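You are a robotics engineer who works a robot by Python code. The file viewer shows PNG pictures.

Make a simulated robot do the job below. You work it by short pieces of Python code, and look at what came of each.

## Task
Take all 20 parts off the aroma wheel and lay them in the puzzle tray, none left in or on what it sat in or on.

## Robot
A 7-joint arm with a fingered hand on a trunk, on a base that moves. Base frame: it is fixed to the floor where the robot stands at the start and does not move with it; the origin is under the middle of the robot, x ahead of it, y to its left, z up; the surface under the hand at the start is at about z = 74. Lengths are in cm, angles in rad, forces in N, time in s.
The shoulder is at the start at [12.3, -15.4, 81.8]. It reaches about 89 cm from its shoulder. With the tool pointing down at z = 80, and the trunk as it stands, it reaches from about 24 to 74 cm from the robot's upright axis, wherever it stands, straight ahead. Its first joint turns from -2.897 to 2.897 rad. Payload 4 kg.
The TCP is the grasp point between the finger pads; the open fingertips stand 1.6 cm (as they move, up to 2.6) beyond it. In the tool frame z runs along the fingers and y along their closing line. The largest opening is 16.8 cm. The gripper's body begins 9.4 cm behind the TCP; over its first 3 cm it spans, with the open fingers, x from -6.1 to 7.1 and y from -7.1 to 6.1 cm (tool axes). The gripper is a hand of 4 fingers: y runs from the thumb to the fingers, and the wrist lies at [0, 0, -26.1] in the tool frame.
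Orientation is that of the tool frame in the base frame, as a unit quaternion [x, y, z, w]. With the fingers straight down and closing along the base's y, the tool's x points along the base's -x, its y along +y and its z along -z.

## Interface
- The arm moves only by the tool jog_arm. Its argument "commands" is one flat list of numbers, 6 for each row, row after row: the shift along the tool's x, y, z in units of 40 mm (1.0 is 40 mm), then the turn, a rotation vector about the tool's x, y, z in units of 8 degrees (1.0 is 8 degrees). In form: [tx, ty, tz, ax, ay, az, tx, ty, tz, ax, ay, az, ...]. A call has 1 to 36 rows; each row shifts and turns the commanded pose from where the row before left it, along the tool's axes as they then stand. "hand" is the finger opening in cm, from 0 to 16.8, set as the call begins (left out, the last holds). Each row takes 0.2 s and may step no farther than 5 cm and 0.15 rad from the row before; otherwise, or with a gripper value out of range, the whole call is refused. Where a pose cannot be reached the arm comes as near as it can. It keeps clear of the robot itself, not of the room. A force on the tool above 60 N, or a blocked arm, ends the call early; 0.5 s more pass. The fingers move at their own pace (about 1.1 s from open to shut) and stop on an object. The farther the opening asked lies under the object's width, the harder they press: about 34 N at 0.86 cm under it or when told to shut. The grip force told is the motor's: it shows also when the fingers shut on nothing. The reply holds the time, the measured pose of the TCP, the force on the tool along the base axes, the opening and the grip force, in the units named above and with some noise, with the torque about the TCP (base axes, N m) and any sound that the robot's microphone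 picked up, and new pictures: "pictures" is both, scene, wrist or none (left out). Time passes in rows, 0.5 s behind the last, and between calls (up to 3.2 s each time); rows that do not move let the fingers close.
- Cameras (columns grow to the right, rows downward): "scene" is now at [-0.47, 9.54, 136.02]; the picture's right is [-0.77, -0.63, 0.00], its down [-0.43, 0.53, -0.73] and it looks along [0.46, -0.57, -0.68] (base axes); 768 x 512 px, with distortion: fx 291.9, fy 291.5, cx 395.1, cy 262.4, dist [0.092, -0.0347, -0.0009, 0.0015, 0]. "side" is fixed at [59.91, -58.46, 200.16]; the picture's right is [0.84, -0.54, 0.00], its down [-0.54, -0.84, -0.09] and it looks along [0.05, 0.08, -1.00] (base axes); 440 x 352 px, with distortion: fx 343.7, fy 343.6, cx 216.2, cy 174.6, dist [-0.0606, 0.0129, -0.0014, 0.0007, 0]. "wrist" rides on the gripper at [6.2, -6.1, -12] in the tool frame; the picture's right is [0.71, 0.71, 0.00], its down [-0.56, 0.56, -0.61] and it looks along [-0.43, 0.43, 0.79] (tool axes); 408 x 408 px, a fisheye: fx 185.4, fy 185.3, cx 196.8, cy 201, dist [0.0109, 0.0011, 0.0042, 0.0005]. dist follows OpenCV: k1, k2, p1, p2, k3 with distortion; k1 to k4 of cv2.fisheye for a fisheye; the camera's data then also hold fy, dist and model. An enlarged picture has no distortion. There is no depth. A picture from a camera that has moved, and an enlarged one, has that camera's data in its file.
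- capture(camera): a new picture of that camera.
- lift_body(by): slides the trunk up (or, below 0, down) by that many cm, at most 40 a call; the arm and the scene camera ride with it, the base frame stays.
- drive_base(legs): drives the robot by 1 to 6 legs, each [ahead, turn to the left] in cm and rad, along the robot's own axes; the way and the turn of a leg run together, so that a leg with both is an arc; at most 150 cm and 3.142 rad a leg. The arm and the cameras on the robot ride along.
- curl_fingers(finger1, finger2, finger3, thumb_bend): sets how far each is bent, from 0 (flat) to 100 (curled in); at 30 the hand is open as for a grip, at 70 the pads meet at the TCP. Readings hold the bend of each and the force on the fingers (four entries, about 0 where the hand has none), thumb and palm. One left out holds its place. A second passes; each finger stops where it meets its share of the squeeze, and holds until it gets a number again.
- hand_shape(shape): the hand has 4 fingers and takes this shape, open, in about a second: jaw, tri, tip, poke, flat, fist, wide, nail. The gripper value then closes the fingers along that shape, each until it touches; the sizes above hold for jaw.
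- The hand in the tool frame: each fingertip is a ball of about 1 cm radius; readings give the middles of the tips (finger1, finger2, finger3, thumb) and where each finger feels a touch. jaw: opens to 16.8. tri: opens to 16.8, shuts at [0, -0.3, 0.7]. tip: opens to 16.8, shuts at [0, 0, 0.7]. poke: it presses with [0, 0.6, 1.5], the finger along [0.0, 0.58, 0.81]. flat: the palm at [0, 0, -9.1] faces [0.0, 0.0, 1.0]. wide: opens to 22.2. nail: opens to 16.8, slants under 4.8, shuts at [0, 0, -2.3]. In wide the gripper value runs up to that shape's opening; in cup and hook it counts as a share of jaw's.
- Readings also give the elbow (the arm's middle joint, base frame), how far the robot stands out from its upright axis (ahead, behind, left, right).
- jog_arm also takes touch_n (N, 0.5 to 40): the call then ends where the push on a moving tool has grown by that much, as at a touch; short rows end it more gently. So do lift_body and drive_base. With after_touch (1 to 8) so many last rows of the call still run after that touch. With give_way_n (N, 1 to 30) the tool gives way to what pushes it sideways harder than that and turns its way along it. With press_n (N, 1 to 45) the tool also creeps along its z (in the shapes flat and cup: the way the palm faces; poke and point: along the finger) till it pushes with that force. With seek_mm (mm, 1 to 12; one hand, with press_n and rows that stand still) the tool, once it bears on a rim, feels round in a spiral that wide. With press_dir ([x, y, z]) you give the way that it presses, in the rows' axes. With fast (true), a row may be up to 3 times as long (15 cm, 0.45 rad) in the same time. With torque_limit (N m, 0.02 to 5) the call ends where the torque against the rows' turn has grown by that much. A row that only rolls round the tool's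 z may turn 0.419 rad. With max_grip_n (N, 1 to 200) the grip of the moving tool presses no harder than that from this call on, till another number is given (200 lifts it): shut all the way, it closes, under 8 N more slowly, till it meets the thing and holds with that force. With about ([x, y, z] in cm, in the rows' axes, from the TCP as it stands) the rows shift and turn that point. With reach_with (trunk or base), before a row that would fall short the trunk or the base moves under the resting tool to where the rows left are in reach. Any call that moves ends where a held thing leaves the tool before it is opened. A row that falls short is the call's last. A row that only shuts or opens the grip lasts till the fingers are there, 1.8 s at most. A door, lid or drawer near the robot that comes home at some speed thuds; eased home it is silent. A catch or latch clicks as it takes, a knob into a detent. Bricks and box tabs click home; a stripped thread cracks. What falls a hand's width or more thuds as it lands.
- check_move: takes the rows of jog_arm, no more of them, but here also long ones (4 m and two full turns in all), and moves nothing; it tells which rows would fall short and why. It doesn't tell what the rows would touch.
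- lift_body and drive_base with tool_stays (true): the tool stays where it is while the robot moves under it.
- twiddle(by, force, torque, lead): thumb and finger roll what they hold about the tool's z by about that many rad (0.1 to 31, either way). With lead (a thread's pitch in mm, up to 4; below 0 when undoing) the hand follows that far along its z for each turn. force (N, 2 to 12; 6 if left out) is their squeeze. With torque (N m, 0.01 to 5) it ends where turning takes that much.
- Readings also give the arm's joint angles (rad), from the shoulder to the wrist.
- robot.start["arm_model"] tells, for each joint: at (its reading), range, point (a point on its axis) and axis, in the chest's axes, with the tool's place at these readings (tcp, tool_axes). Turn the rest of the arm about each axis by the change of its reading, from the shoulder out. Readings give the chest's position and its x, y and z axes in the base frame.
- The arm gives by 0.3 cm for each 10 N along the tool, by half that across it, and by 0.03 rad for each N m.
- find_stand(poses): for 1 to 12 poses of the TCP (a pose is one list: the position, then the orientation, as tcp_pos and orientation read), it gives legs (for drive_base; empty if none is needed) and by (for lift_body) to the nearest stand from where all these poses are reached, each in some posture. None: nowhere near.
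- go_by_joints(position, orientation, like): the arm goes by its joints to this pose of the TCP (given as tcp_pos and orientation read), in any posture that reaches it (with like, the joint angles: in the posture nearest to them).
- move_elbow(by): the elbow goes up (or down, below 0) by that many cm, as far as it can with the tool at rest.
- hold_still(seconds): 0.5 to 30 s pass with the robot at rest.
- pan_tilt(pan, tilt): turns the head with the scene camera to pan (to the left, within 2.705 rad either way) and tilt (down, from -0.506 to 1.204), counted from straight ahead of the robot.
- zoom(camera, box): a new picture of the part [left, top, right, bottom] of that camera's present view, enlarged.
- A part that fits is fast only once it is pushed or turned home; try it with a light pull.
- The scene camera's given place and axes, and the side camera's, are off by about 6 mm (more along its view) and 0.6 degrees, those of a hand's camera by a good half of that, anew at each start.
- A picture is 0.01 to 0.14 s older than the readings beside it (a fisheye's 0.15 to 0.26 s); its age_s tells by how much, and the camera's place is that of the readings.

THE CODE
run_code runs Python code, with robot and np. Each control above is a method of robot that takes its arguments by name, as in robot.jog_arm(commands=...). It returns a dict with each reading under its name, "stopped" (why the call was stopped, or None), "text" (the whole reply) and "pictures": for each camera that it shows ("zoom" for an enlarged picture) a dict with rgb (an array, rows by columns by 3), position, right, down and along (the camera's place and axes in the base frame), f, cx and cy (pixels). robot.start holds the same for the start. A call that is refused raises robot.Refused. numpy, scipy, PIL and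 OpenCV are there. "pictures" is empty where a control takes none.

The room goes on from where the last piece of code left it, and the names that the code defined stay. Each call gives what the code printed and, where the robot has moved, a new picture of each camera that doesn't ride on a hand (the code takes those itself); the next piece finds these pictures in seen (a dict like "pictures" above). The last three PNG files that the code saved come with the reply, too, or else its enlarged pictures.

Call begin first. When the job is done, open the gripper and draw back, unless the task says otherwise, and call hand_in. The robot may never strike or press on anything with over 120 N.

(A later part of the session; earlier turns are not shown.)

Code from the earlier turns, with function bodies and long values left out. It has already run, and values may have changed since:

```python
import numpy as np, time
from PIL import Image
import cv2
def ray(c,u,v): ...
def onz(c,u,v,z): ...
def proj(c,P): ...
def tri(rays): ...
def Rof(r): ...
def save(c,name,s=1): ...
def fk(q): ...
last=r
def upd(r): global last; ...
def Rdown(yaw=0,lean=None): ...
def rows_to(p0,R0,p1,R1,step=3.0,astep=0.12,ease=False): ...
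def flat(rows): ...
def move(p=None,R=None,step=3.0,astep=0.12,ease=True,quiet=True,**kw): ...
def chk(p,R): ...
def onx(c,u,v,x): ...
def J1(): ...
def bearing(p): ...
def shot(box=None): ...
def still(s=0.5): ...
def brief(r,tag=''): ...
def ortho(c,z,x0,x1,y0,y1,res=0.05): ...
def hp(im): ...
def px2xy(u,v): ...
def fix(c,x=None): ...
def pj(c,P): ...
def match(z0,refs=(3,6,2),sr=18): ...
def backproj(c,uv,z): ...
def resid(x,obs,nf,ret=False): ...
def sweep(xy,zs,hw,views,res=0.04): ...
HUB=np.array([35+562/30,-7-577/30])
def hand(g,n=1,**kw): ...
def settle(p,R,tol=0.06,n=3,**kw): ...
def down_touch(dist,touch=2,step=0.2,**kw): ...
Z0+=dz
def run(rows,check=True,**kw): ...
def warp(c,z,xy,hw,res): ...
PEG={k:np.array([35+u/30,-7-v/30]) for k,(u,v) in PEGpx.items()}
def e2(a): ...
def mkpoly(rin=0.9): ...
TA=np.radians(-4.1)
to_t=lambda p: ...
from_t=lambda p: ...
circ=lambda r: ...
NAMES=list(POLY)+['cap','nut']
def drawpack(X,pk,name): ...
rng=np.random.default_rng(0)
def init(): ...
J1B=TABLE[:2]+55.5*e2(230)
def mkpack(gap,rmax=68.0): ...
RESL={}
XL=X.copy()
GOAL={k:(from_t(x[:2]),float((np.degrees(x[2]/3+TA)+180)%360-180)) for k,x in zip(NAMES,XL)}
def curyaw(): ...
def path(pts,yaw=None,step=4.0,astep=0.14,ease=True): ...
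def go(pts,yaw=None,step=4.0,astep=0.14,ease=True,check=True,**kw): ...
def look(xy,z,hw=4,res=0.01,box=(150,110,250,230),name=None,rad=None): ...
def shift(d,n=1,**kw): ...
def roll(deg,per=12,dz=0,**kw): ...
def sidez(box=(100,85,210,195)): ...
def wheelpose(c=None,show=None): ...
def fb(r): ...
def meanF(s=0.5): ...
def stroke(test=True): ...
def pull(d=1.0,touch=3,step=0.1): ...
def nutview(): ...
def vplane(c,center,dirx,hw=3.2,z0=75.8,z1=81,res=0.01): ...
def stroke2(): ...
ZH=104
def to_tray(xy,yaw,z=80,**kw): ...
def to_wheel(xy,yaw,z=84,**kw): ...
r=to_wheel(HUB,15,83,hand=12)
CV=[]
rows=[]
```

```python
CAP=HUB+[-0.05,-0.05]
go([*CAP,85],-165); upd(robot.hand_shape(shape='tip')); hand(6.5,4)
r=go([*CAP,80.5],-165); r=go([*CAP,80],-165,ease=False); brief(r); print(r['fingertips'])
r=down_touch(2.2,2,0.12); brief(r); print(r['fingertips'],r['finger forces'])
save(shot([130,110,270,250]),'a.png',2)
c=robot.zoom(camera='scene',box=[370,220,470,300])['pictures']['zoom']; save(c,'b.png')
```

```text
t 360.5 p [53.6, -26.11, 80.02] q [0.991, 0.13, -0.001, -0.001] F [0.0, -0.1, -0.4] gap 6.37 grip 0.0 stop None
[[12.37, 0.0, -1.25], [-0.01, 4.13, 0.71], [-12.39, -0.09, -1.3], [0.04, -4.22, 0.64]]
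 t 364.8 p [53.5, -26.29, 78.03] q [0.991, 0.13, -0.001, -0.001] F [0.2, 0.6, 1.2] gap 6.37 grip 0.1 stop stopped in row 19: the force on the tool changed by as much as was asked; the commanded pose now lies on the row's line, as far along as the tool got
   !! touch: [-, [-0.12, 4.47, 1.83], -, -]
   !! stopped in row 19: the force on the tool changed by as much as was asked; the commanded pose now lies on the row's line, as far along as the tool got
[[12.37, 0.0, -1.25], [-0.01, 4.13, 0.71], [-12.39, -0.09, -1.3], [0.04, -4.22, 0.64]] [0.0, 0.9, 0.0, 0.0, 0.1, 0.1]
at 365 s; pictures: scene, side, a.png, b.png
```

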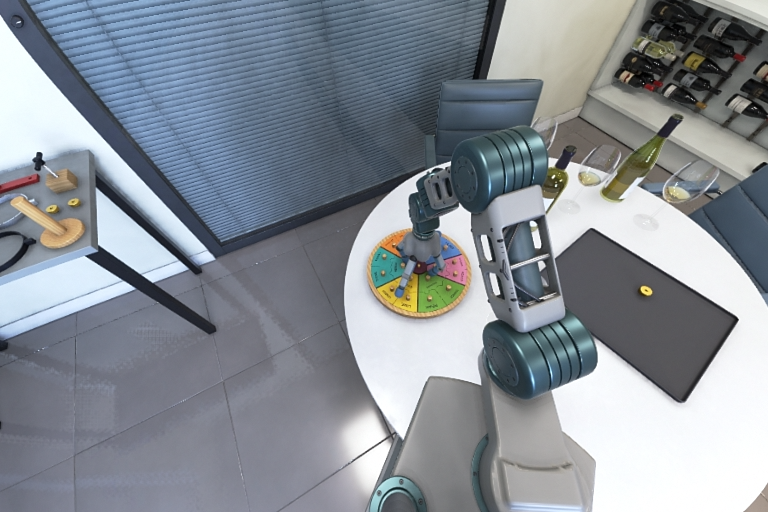

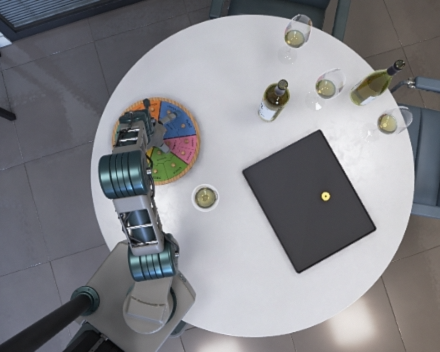

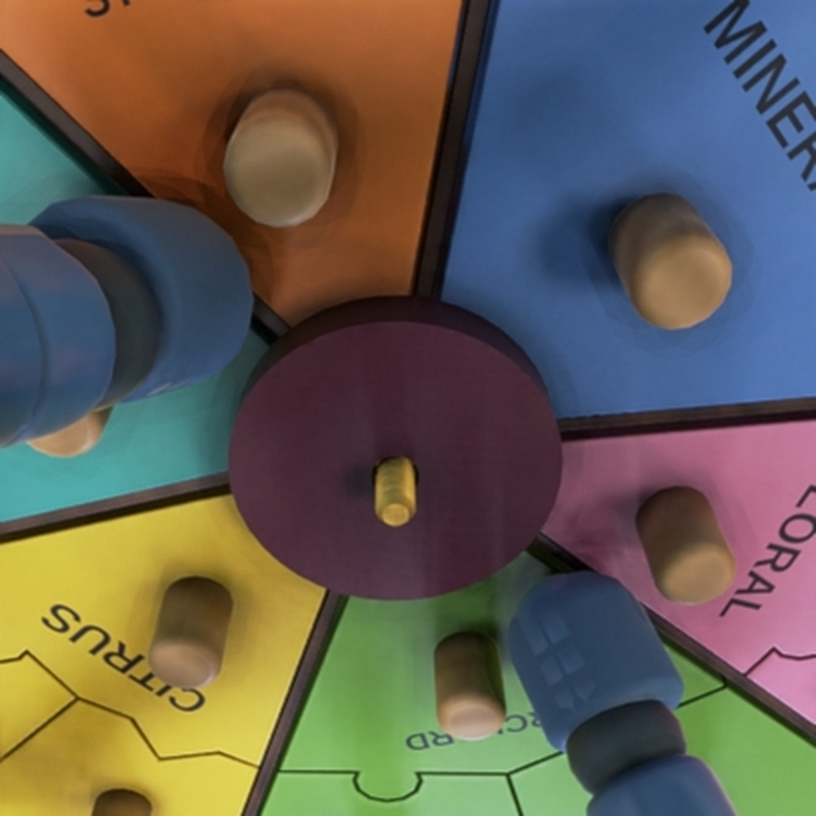

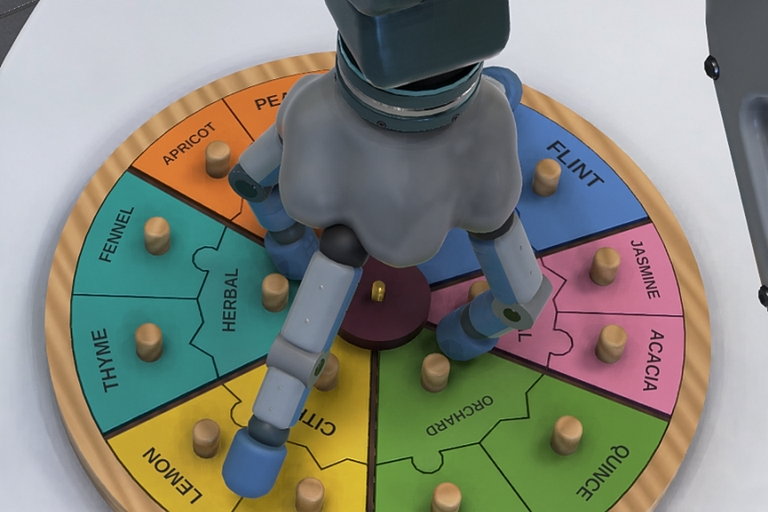

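```python
shift([0.1,0.03,0.05],1)
r=hand(0,8,max_grip_n=7); brief(r); print(r['fingertips'],r['finger forces'])
save(shot([130,110,270,250]),'a.png',2)
r=pull(2.2,3.5,0.12); brief(r); print(r['fingertips'],r['finger forces'])
save(shot([130,110,270,250]),'b.png',2)
c=robot.zoom(camera='scene',box=[370,220,470,300])['pictures']['zoom']; save(c,'c.png')
```

```text
t 368.2 p [53.63, -26.23, 78.02] q [0.991, 0.13, -0.001, -0.002] F [0.5, -0.5, 0.9] gap 4.75 grip 7.0 stop None
   !! mean force: [0.05, 0.34, 0.87]
   !! touch: [-, [-0.11, 2.77, 0.93], -, [-0.15, -2.53, 0.96]]
[[9.76, 0.08, 0.45], [-0.04, 3.44, 0.75], [-9.66, -0.03, 0.44], [-0.06, -3.09, 0.58]] [0.0, 5.3, 0.0, 0.0, 6.1, 0.1]
 t 369.4 p [53.65, -26.37, 78.51] q [0.991, 0.13, -0.001, -0.002] F [0.1, -1.0, 2.9] gap 4.54 grip 7.4 stop stopped in row 3: the force on the tool changed by as much as was asked; the commanded pose now lies on the row's line, as far along as the tool got
   !! touch: [-, [-0.21, 2.3, 0.7], -, [-0.04, -2.67, 1.41]]
   !! stopped in row 3: the force on the tool changed by as much as was asked; the commanded pose now lies on the row's line, as far along as the tool got
[[10.14, -0.03, 0.4], [-0.01, 3.09, 0.56], [-10.09, 0.05, 0.39], [-0.03, -2.75, 0.52]] [0.1, 5.0, 0.1, 0.0, 5.0, 0.0]
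at 369 s; pictures: scene, side, a.png, b.png, c.png
```

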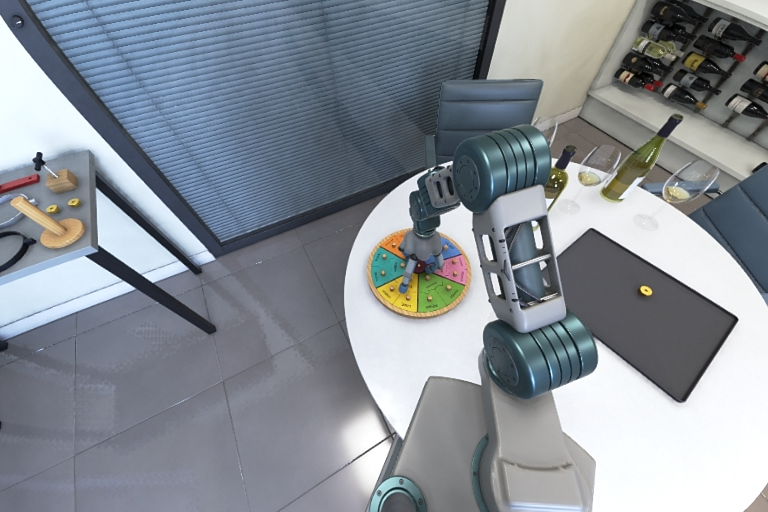

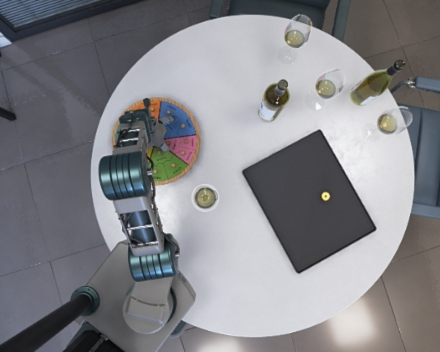

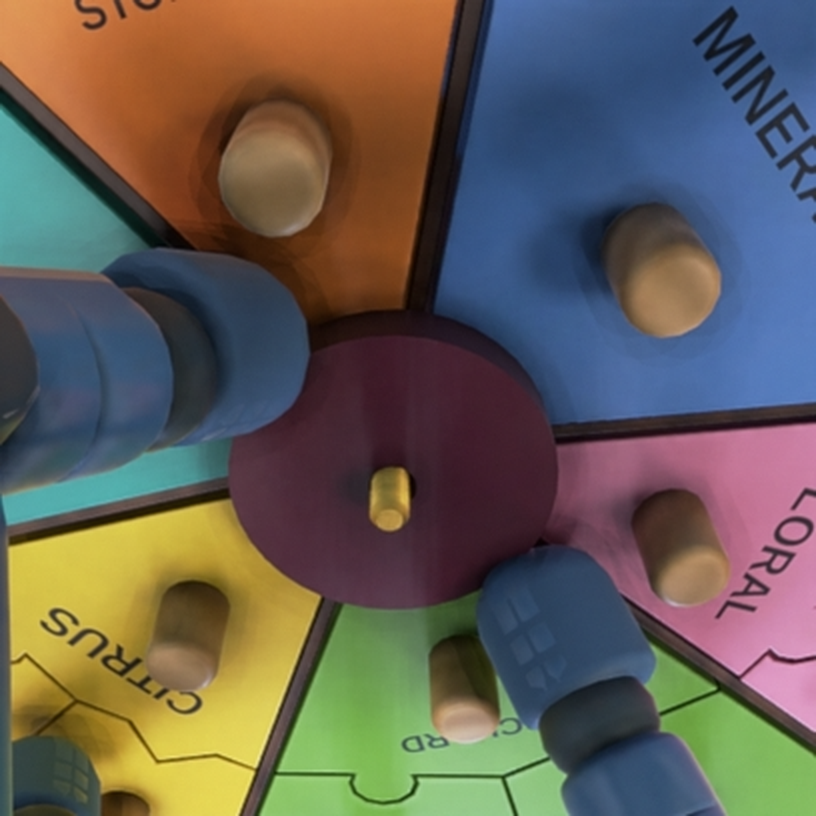

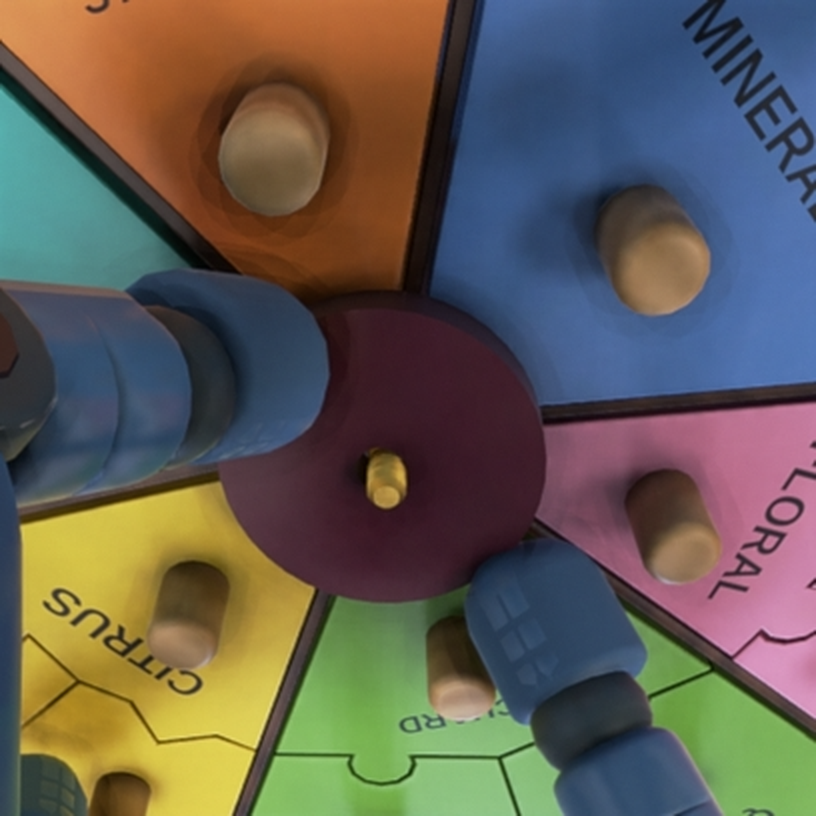

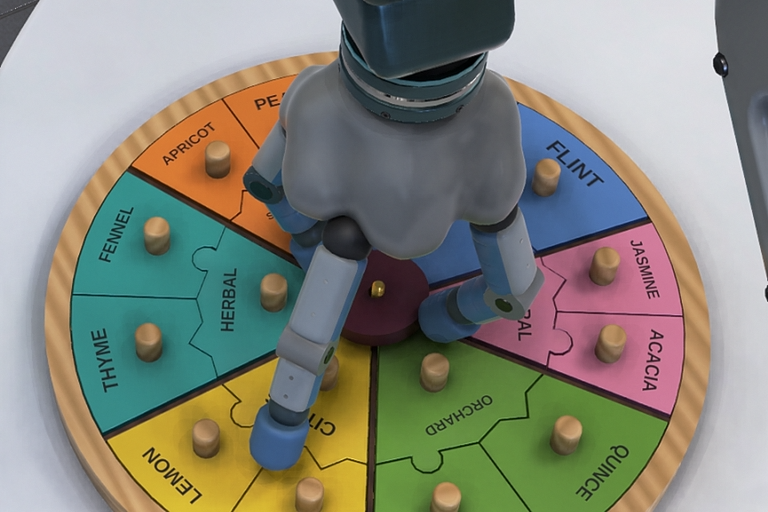

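```python
r=shift([0,0,-0.25],2); brief(r)
r=hand(6.5,5); brief(r); print(r['fingertips'])
r=shift([0,0,6],5); brief(r)
save(shot([140,90,260,210]),'a.png',2)
go([*CAP,88],-15); upd(robot.hand_shape(shape='nail'))
T=[];T2=[]
for g in (6.2,5.7,5.3,4.9):
    r=hand(g,4); print(g,r['finger_gap'],r['fingertips'])
    T.append(shot([130,150,270,290])['rgb']); T2.append(robot.zoom(camera='scene',box=[400,225,460,265])['pictures']['zoom']['rgb'])
Image.fromarray(np.vstack([np.hstack(T[:2]),np.hstack(T[2:])])).resize((1200,1200)).save('b.png'); Image.fromarray(np.vstack([np.hstack(T2[:2]),np.hstack(T2[2:])])).save('c.png')
```

```text
t 370.2 p [53.71, -26.25, 78.49] q [0.992, 0.13, -0.001, -0.005] F [0.4, -1.4, 8.6] gap 4.53 grip 7.1 stop None
   !! touch: [-, [-0.04, 2.36, 0.83], -, [-0.08, -2.54, 1.43]]
 t 373.0 p [53.72, -26.3, 78.53] q [0.992, 0.13, -0.001, -0.006] F [0.7, -0.3, 0.4] gap 6.45 grip 0.2 stop None
   !! mean force: [0.22, -0.35, 0.32]
[[12.4, -0.07, -1.32], [-0.05, 4.19, 0.69], [-12.41, -0.04, -1.33], [0.04, -4.22, 0.58]]
 t 374.4 p [53.75, -26.3, 84.17] q [0.991, 0.13, 0.002, -0.002] F [0.3, 0.4, 0.3] gap 6.45 grip 0.0 stop None
6.2 6.18 [[12.41, 0.03, -1.16], [-0.05, 4.07, -0.66], [-12.4, 0.01, -1.23], [-0.07, -3.99, -0.62]]
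5.7 5.69 [[12.41, 0.03, -1.16], [-0.01, 3.81, -1.19], [-12.4, 0.01, -1.23], [-0.06, -3.81, -1.18]]
5.3 5.33 [[12.27, -0.01, -1.09], [0.01, 3.39, -1.71], [-12.18, -0.02, -1.02], [0.05, -3.5, -1.71]]
4.9 4.98 [[12.42, 0.0, -1.18], [0.01, 3.38, -2.06], [-12.27, -0.02, -1.12], [0.02, -3.35, -2.11]]
at 387 s; pictures: scene, side, a.png, b.png, c.png
```

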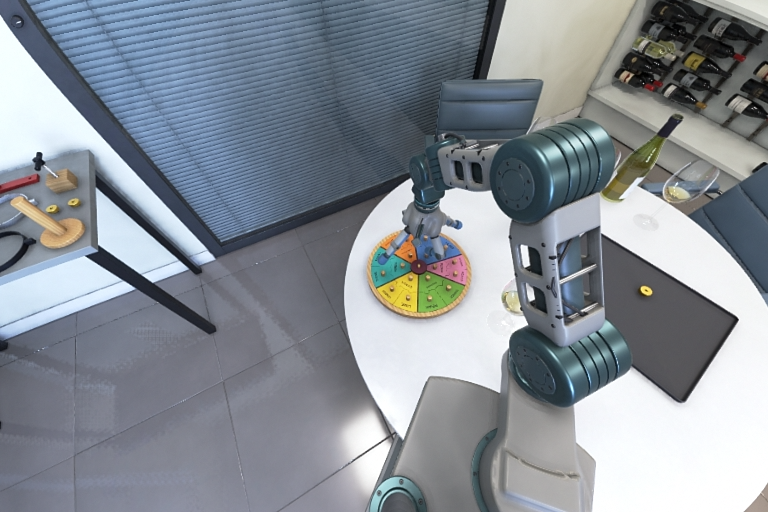

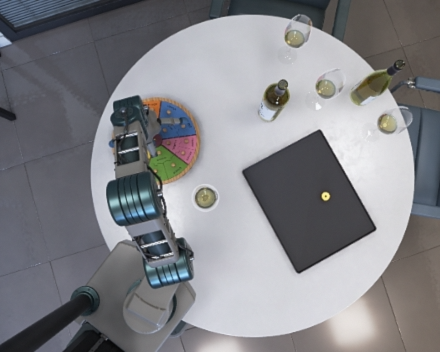

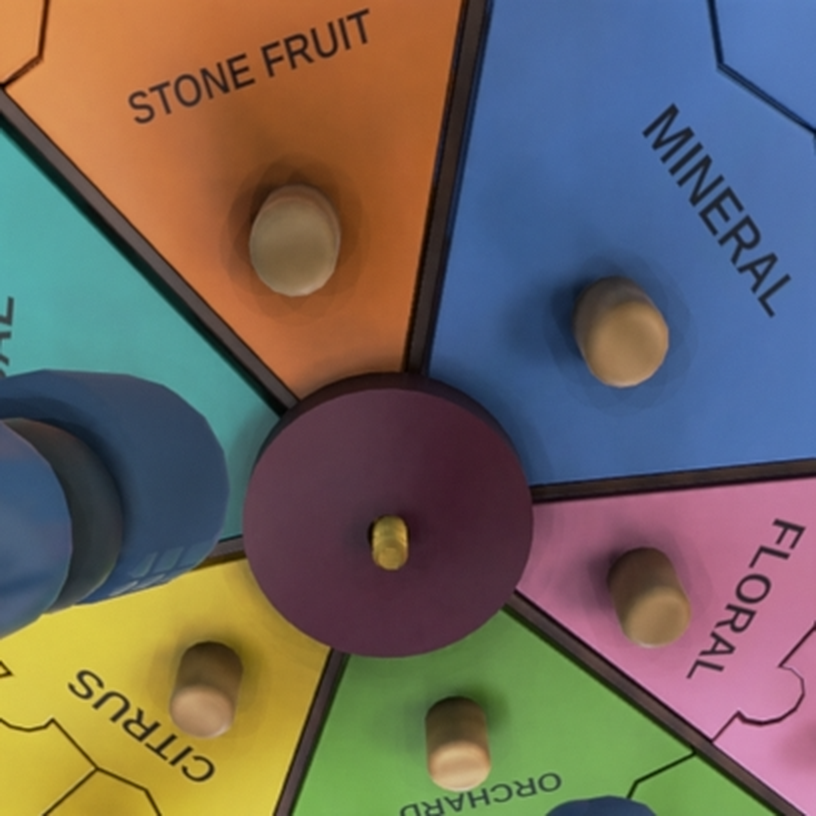

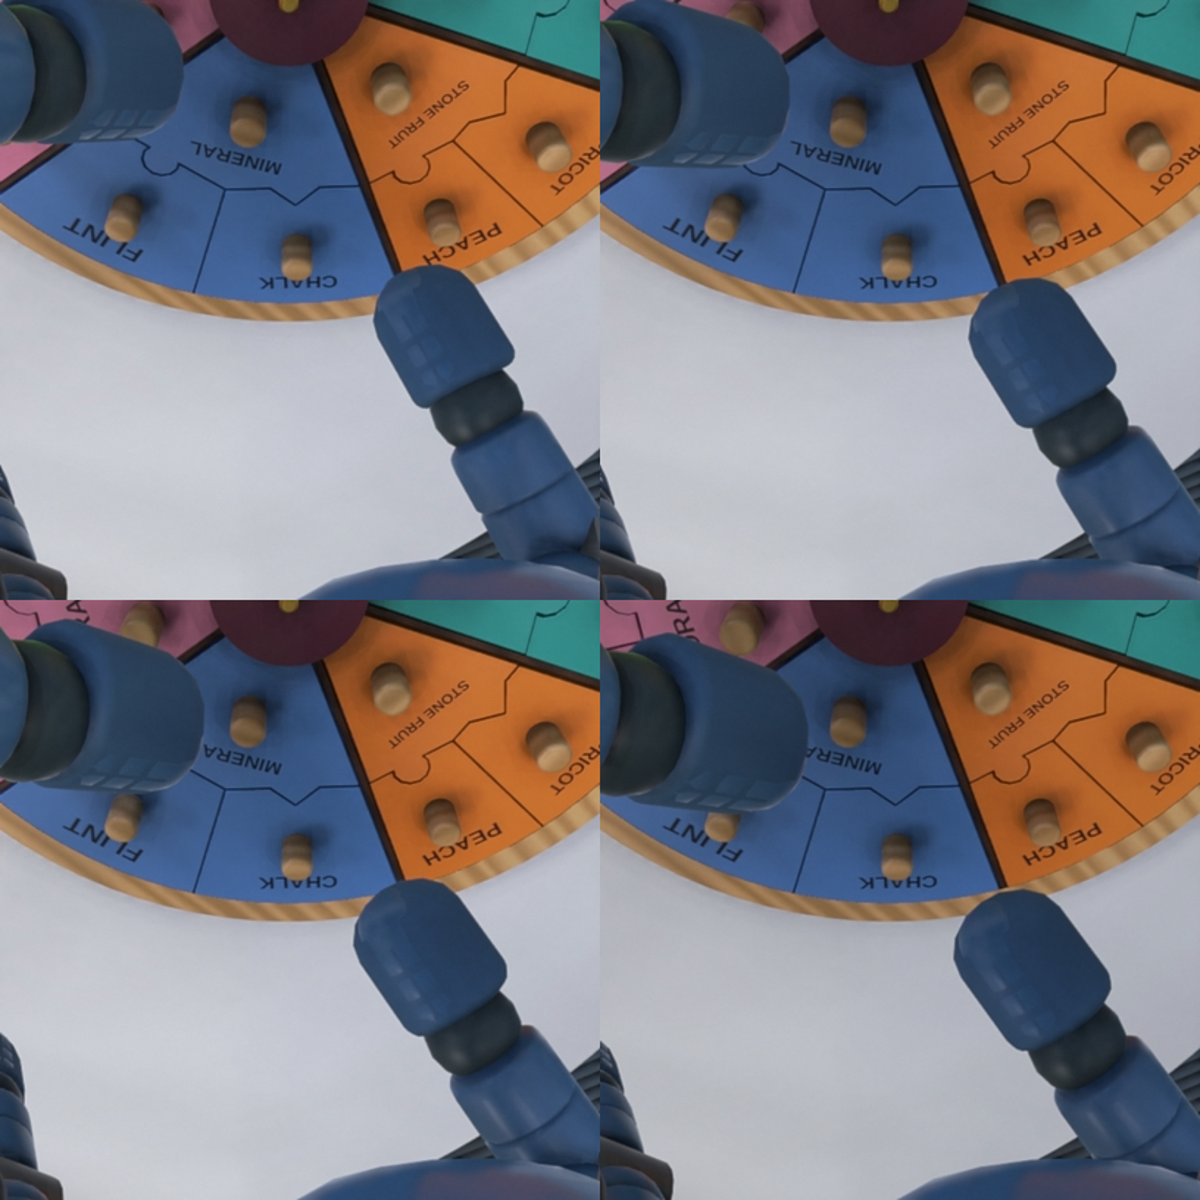

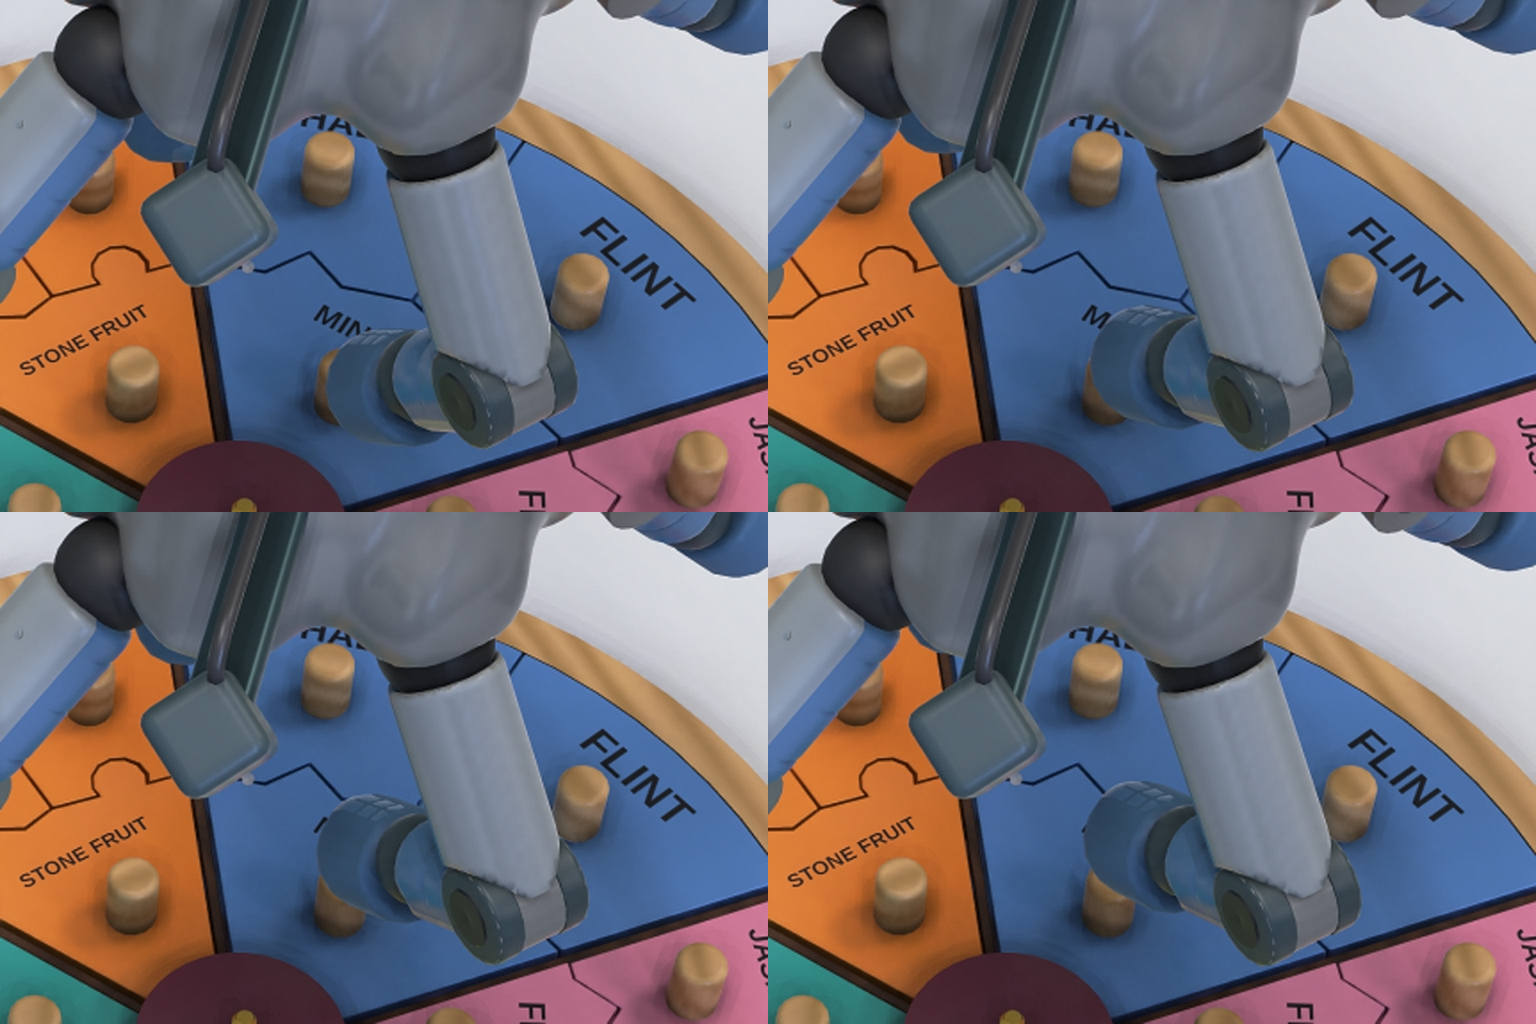

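```python
upd(robot.hand_shape(shape='tip')); hand(9,3)
CV=[]
for yaw in (105,15):
    go([*CAP,82.5],yaw); still(); CV.append(fix(shot([140,90,260,210])))
row=[]
for c in CV:
    im=warp(c,77.28,CAP,3.5,0.01)[:700,:700].copy(); cv2.circle(im,(350,350),260,(255,0,0),1); cv2.drawMarker(im,(350,350),(0,255,0),cv2.MARKER_CROSS,12,1); row.append(im)
Image.fromarray(np.hstack(row)).save('a.png')
c=robot.zoom(camera='scene',box=[395,250,445,285])['pictures']['zoom']; save(c,'b.png')
```

```text
at 399 s; pictures: scene, side, a.png, b.png
```

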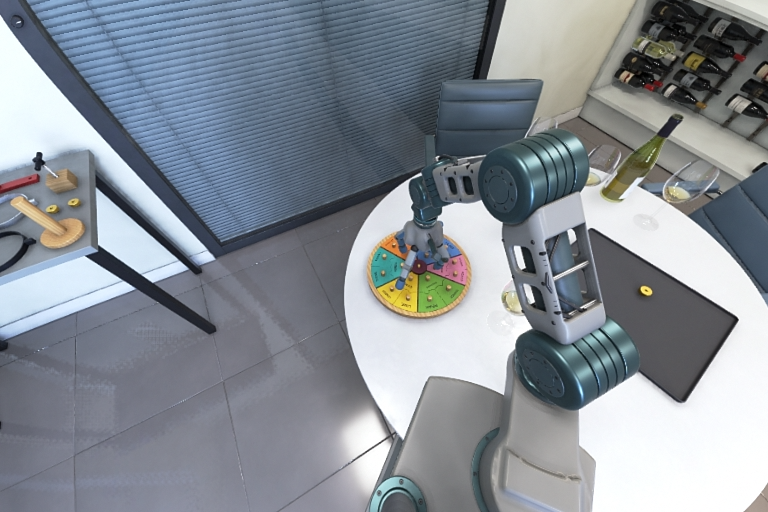

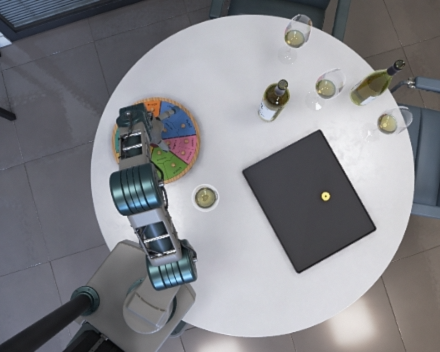

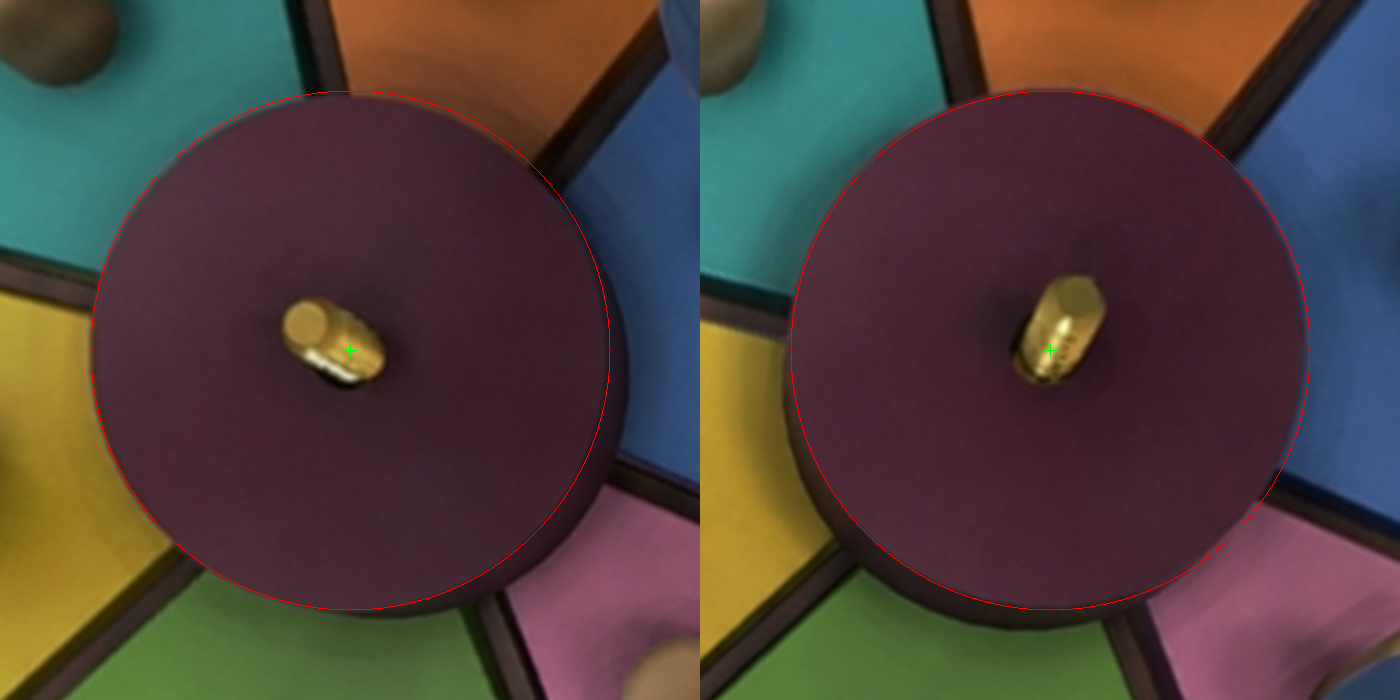

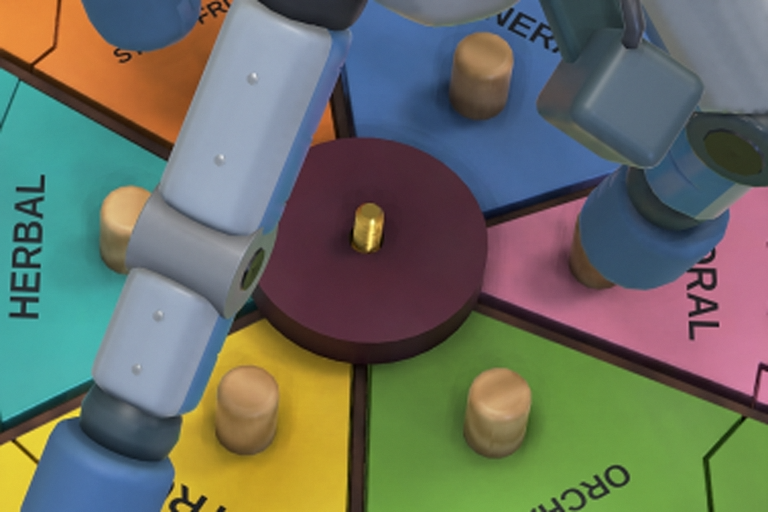

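```python
hand(6.0,3)
r=go([*CAP,80],15); r=go([*CAP,79.4],15,ease=False); brief(r); print(r['fingertips'])
r=down_touch(1.8,4,0.1); brief(r); print(r['fingertips'],r['finger forces'])
r=upd(robot.jog_arm(commands=[0.]*6*6,press_n=6)); brief(r); print(r['fingertips'],r['finger forces'],r['wrist_torque'])
still(); im,c=look(np.array(last['tcp_pos'][:2]),77.28,name='a.png',rad=2.6,box=(140,110,260,230))
```

```text
t 401.3 p [53.72, -26.32, 79.35] q [-0.129, 0.992, 0.002, 0.002] F [0.5, 0.0, 0.2] gap 5.96 grip 0.0 stop None
[[12.43, -0.04, -1.19], [-0.05, 3.87, 0.71], [-12.45, -0.04, -1.29], [-0.01, -3.96, 0.59]]
 t 405.1 p [53.75, -26.36, 78.03] q [-0.129, 0.992, 0.003, 0.002] F [-0.3, -0.7, 0.5] gap 5.99 grip 0.0 stop stopped in row 17: the force on the tool changed by as much as was asked; the commanded pose now lies on the row's line, as far along as the tool got
   !! touch: [-, [0.18, 4.06, 1.72], -, [0.42, -4.14, 1.63]]
   !! stopped in row 17: the force on the tool changed by as much as was asked; the commanded pose now lies on the row's line, as far along as the tool got
[[12.43, -0.04, -1.19], [-0.05, 3.87, 0.71], [-12.45, -0.04, -1.29], [-0.01, -3.96, 0.59]] [0.0, 0.6, 0.1, 0.0, 0.3, 0.1]
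 t 406.6 p [53.73, -26.36, 78.02] q [-0.129, 0.992, 0.0, 0.002] F [0.7, -0.7, 7.0] gap 6.02 grip 0.0 stop None
   !! mean force: [0.4, -0.15, 5.54]
   !! touch: [-, [0.23, 4.25, 1.81], -, [0.29, -4.06, 1.81]]
[[12.43, -0.04, -1.19], [-0.06, 4.02, 0.68], [-12.45, -0.04, -1.29], [-0.01, -3.86, 0.71]] [0.0, 1.0, 0.0, 0.1, 5.1, 0.1] [-0.18, -0.04, 0.03]
at 407 s; pictures: scene, side, a.png
```

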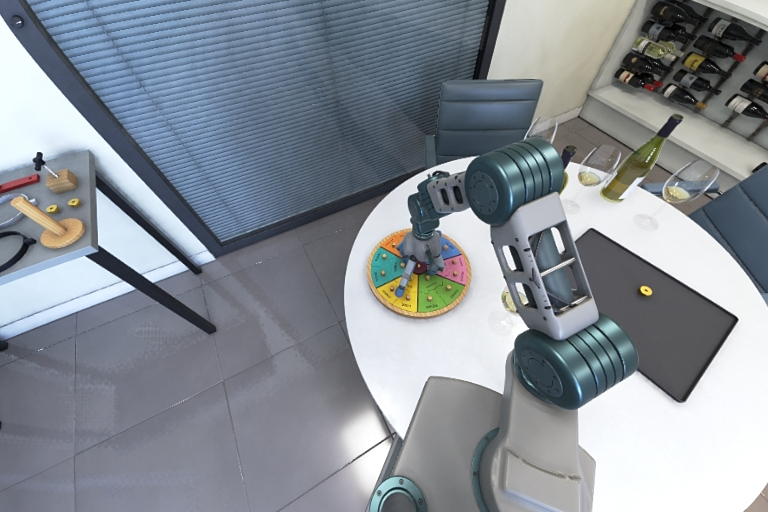

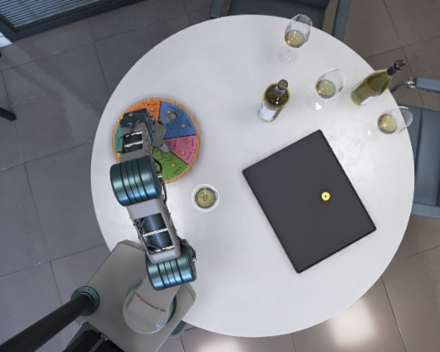

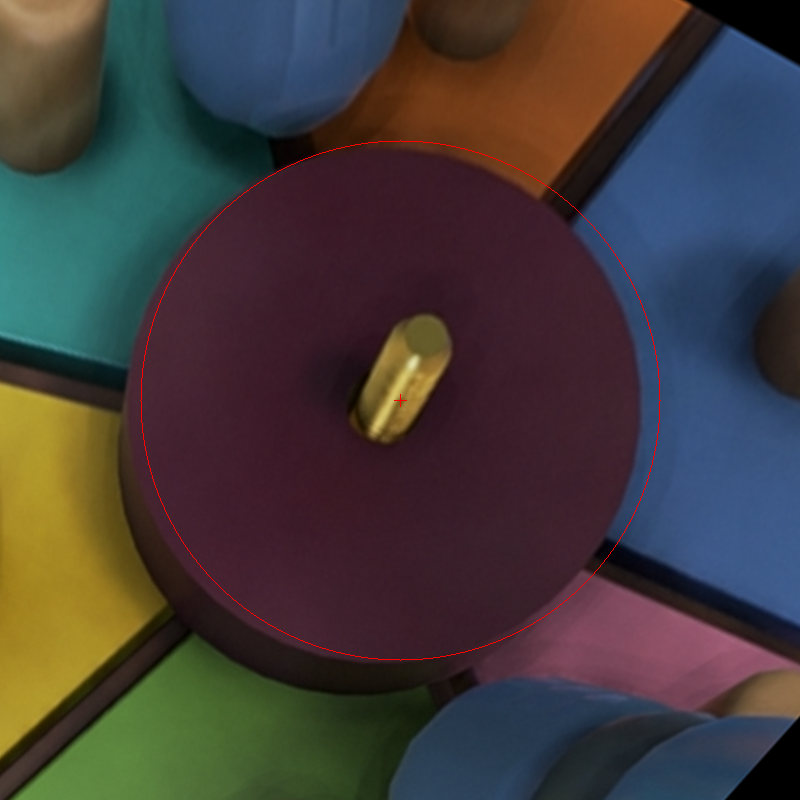

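```python
r=hand(0,8,max_grip_n=5,press_n=5); brief(r); print(r['fingertips'],r['finger forces'])
r=shift([0,0,0.3],2); brief(r); print(r['fingertips'],r['finger forces'])
r=shift([0,0,0.3],2); brief(r); print(r['fingertips'],r['finger forces'])
save(shot([130,110,270,250]),'b.png',2)
c=robot.zoom(camera='scene',box=[395,250,445,285])['pictures']['zoom']; save(c,'c.png')
```

```text
t 409.4 p [53.75, -26.38, 78.01] q [-0.129, 0.992, 0.001, 0.002] F [-0.6, -0.4, 6.3] gap 4.81 grip 5.8 stop None
   !! mean force: [0.27, -0.27, 4.75]
   !! touch: [-, [0.19, 2.86, 1.04], -, [0.21, -2.89, 1.2]]
[[11.11, -0.03, -0.18], [0.02, 3.26, 0.55], [-10.17, -0.02, 0.22], [-0.04, -3.25, 0.57]] [0.0, 5.8, 0.1, 0.0, 8.8, 0.0]
 t 410.1 p [53.63, -26.41, 78.15] q [-0.128, 0.992, 0.002, 0.002] F [0.4, 0.1, 0.0] gap 4.73 grip 5.3 stop None
   !! touch: [-, [0.21, 2.73, 0.89], -, [-0.03, -2.43, 0.95]]
[[11.11, -0.03, -0.18], [-0.02, 3.35, 0.73], [-10.19, -0.1, 0.24], [-0.02, -3.22, 0.7]] [0.0, 4.0, 0.0, 0.1, 3.8, 0.1]
 t 411.0 p [53.7, -26.28, 78.55] q [-0.128, 0.992, 0.003, 0.002] F [0.7, -0.5, 2.0] gap 4.48 grip 5.3 stop None
   !! touch: [-, [0.05, 2.74, 1.37], -, [-0.01, -2.44, 0.77]]
[[11.11, -0.03, -0.18], [0.03, 2.76, 0.49], [-10.19, -0.1, 0.24], [0.01, -3.14, 0.64]] [0.0, 3.5, 0.1, 0.0, 3.0, 0.1]
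at 411 s; pictures: scene, side, b.png, c.png
```

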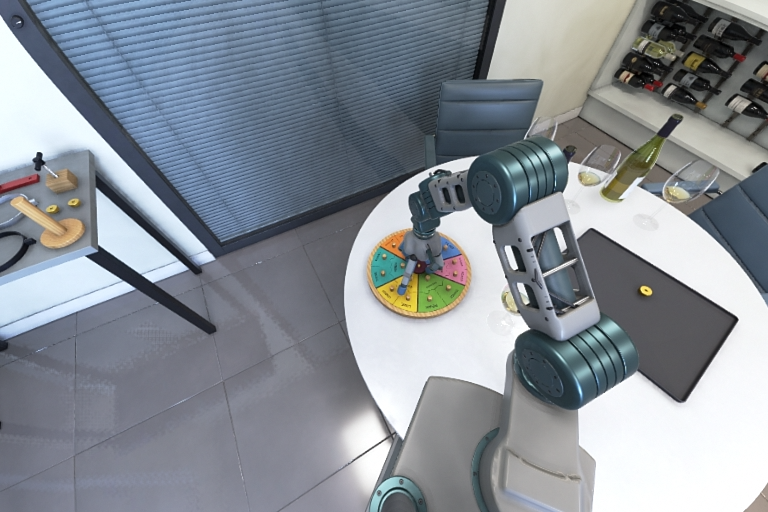

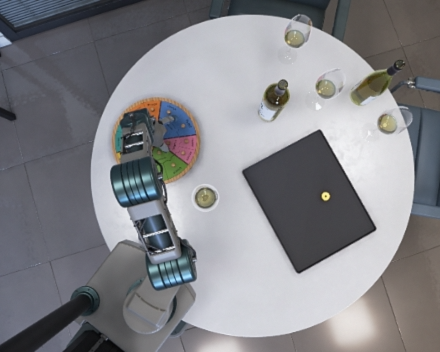

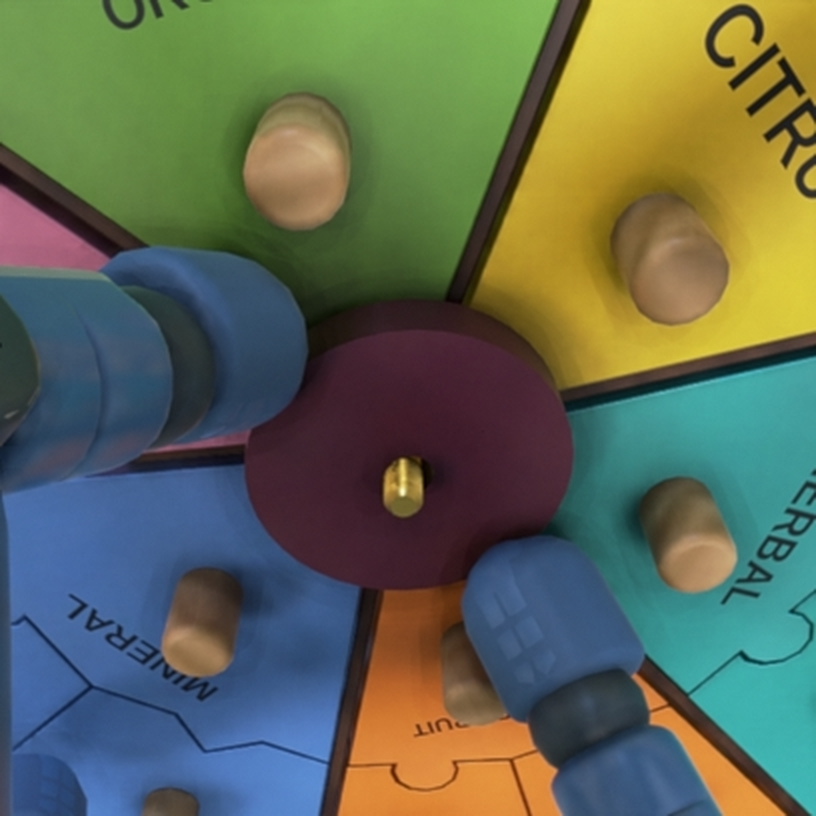

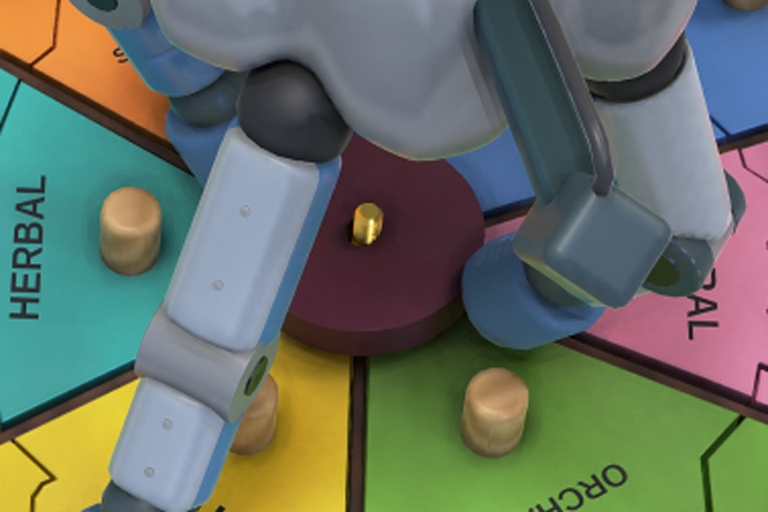

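```python
r=hand(6.2,5); brief(r)
r=shift([0,0,6],5); brief(r)
upd(robot.hand_shape(shape='jaw')); hand(3.0,4)
c=robot.zoom(camera='scene',box=[370,225,470,305])['pictures']['zoom']; save(c,'b.png')
PH2=['pear','quince','acacia','jasmine','floral']
print(np.linalg.norm(PEG['floral']-J1B),np.linalg.norm(PEG['orchard']-J1B))
X=XL.copy(); i,j=NAMES.index('lime'),NAMES.index('floral'); X[[i,j],:2]=X[[j,i],:2]
X[NAMES.index('nut'),:2]=to_t(GOAL['nut'][0]+[0.1,0.0])
t0=time.time()
for gap in (1.25,1.35):
    pk=mkpack(gap); pk.free[NAMES.index('nut')]=False; pk.rmax[NAMES.index('nut')]=70; pk.we[NAMES.index('cap')]=0.6
    X,E,n=pk.search(X,40,rng); A,B,d,_,_=pk.sep(X,*pk.world(X)); print(gap,E,n,d.min()); RESL[gap]=(X.copy(),E)
    if E>0.05: break
drawpack(X,pk,'a.png')
```

```text
t 412.7 p [53.61, -26.11, 78.38] q [-0.128, 0.992, 0.002, 0.003] F [0.1, -0.2, 0.2] gap 6.33 grip 0.0 stop None
   !! mean force: [0.3, -0.29, 1.16]
 t 414.2 p [53.65, -26.33, 84.34] q [-0.128, 0.992, 0.002, 0.003] F [-0.3, -0.7, 0.1] gap 6.33 grip 0.0 stop None
68.03575789285743 66.01127793687503
1.25 0.0 0 1.250002773381822
1.35 1.0557918033034743e-09 15 1.3499884502150312
at 418 s; pictures: scene, side, b.png, a.png
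```

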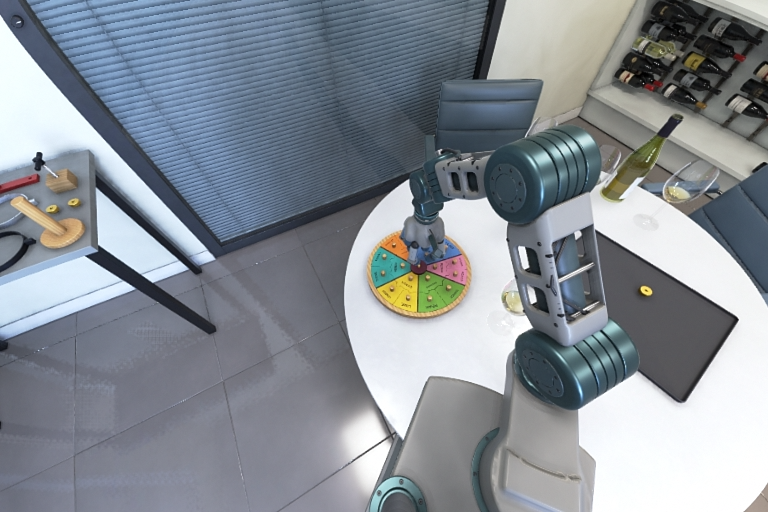

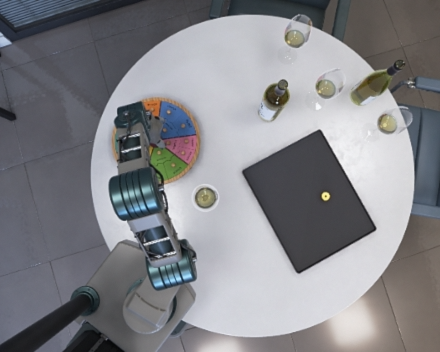

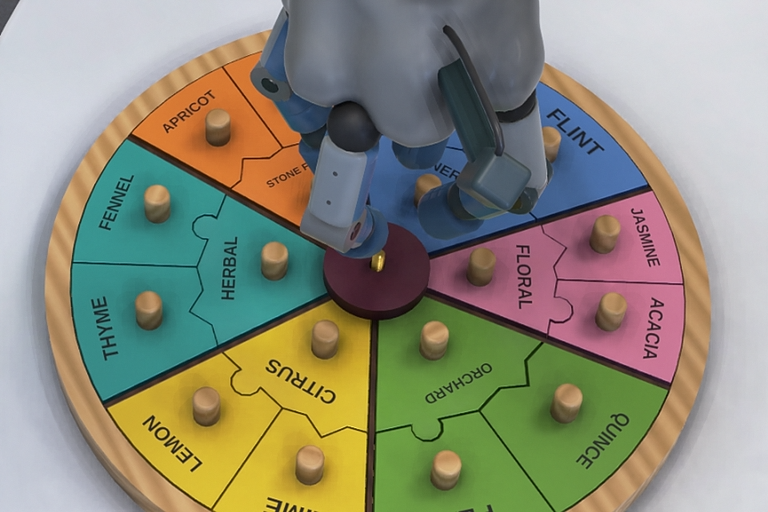

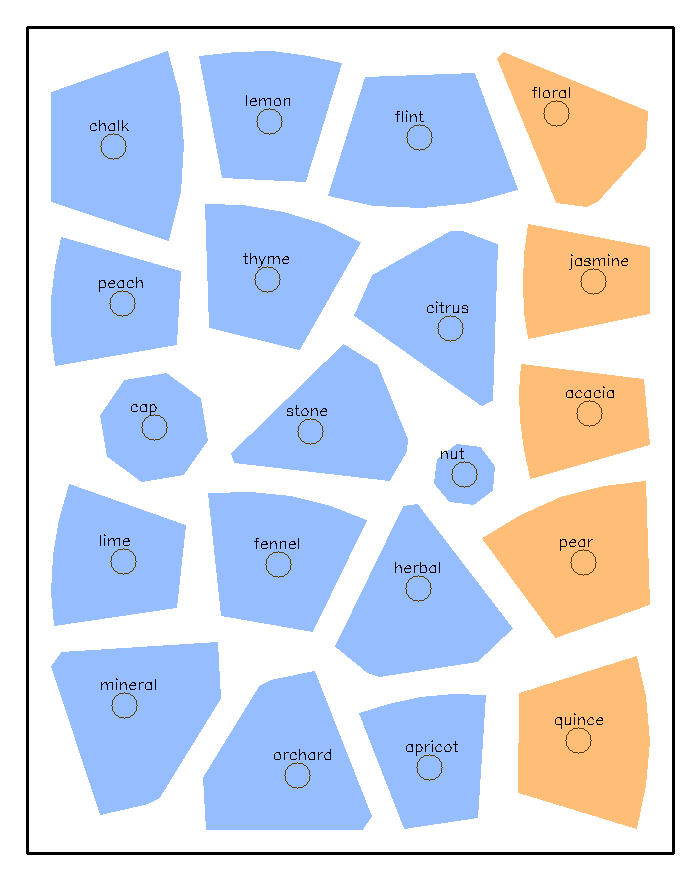

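```python
X2=X.copy(); i,j=NAMES.index('lime'),NAMES.index('apricot')
rad_ang=lambda k:np.arctan2(*(PEG[k]-HUB)[::-1])
ai,aj=X2[i,2]/3+rad_ang('lime'),X2[j,2]/3+rad_ang('apricot')
X2[[i,j],:2]=X2[[j,i],:2]; X2[i,2]=3*(aj-rad_ang('lime')); X2[j,2]=3*(ai-rad_ang('apricot'))
X2,E=pk.opt(X2,400); A,B,d,_,_=pk.sep(X2,*pk.world(X2)); print(E,d.min()); drawpack(X2,pk,'a.png')
XL=X2.copy()
GOAL={k:(from_t(x[:2]),float((np.degrees(x[2]/3+TA)+180)%360-180)) for k,x in zip(NAMES,XL)}
GLASS=np.array([57.6,-54.7]); OBST=[(GLASS,4.7),(np.array([94.6,-39.8]),4.0),(np.array([112,-46.5]),4.7)]
def camclear(xy,yaw):
    c=np.array(xy)+9.3*e2(yaw-135); return min(np.linalg.norm(c-o)-r-2.5 for o,r in OBST)
def plan_yaw(k):
    gp,ga=GOAL[k]; best=None
    for y in range(-200,150,5):
        for da in (ga,ga-360,ga+360):
            y2=y+da; a=abs(y-(bearing(PEG[k])-85)); b=abs(y2-(bearing(gp)-85))
            cl=min(camclear(PEG[k],y),camclear(gp,y2))
            if max(a,b)>135 or cl<5: continue
            cost=max(a,b)+0.2*abs(da)-2*min(cl,12)
            if best is None or cost<best[0]: best=(cost,y,y2,cl)
    return best[1:]
for k in NAMES[:-2]:
    if k not in PH2: print(k,GOAL[k][0],round(GOAL[k][1]),np.round(plan_yaw(k),1))
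k='lemon'; y,y2,_=plan_yaw(k)
r=go([*PEG[k],84],y,hand=3.2); r=go([*PEG[k],81],y); brief(r); still()
im,c=look(PEG[k],Z0+1.6,name='b.png',rad=0.65,box=(150,110,250,230))
```

```text
0.0031762928882700255 1.3298823952186192
peach [ 78.09 -67.32] 110 [-105.     4.7   17.2]
apricot [ 77.2  -79.99] 80 [-95.  -15.   24.9]
stone [ 87.01 -74.23] -62 [-25.  -87.2  18.9]
fennel [ 84.82 -80.74] -43 [-35.  -77.8  21.4]
thyme [ 85.34 -66.62] -79 [ -5.  -83.5  14.2]
herbal [ 91.79 -82.48] 138 [  55.  -166.9   16.4]
lemon [ 86.01 -58.73] -97 [  5.  -92.5  12.7]
lime [ 91.8  -91.41] -116 [   0.  -115.7   19.1]
citrus [ 94.36 -69.64] -82 [-10.  -91.8  17.5]
orchard [ 84.84 -91.41] -116 [  -5.  -120.7   14.2]
flint [ 93.46 -60.01] -88 [-10.  -98.1   7.9]
chalk [ 78.19 -59.43] -36 [-35.  -71.3   5.1]
mineral [ 76.62 -86.86] -56 [-35.  -91.4  21.2]
 t 420.8 p [42.14, -26.29, 80.88] q [-0.043, 0.999, -0.002, 0.0] F [-0.5, 0.5, 0.5] gap 3.29 grip 0.0 stop None
at 421 s; pictures: scene, side, a.png, b.png
```

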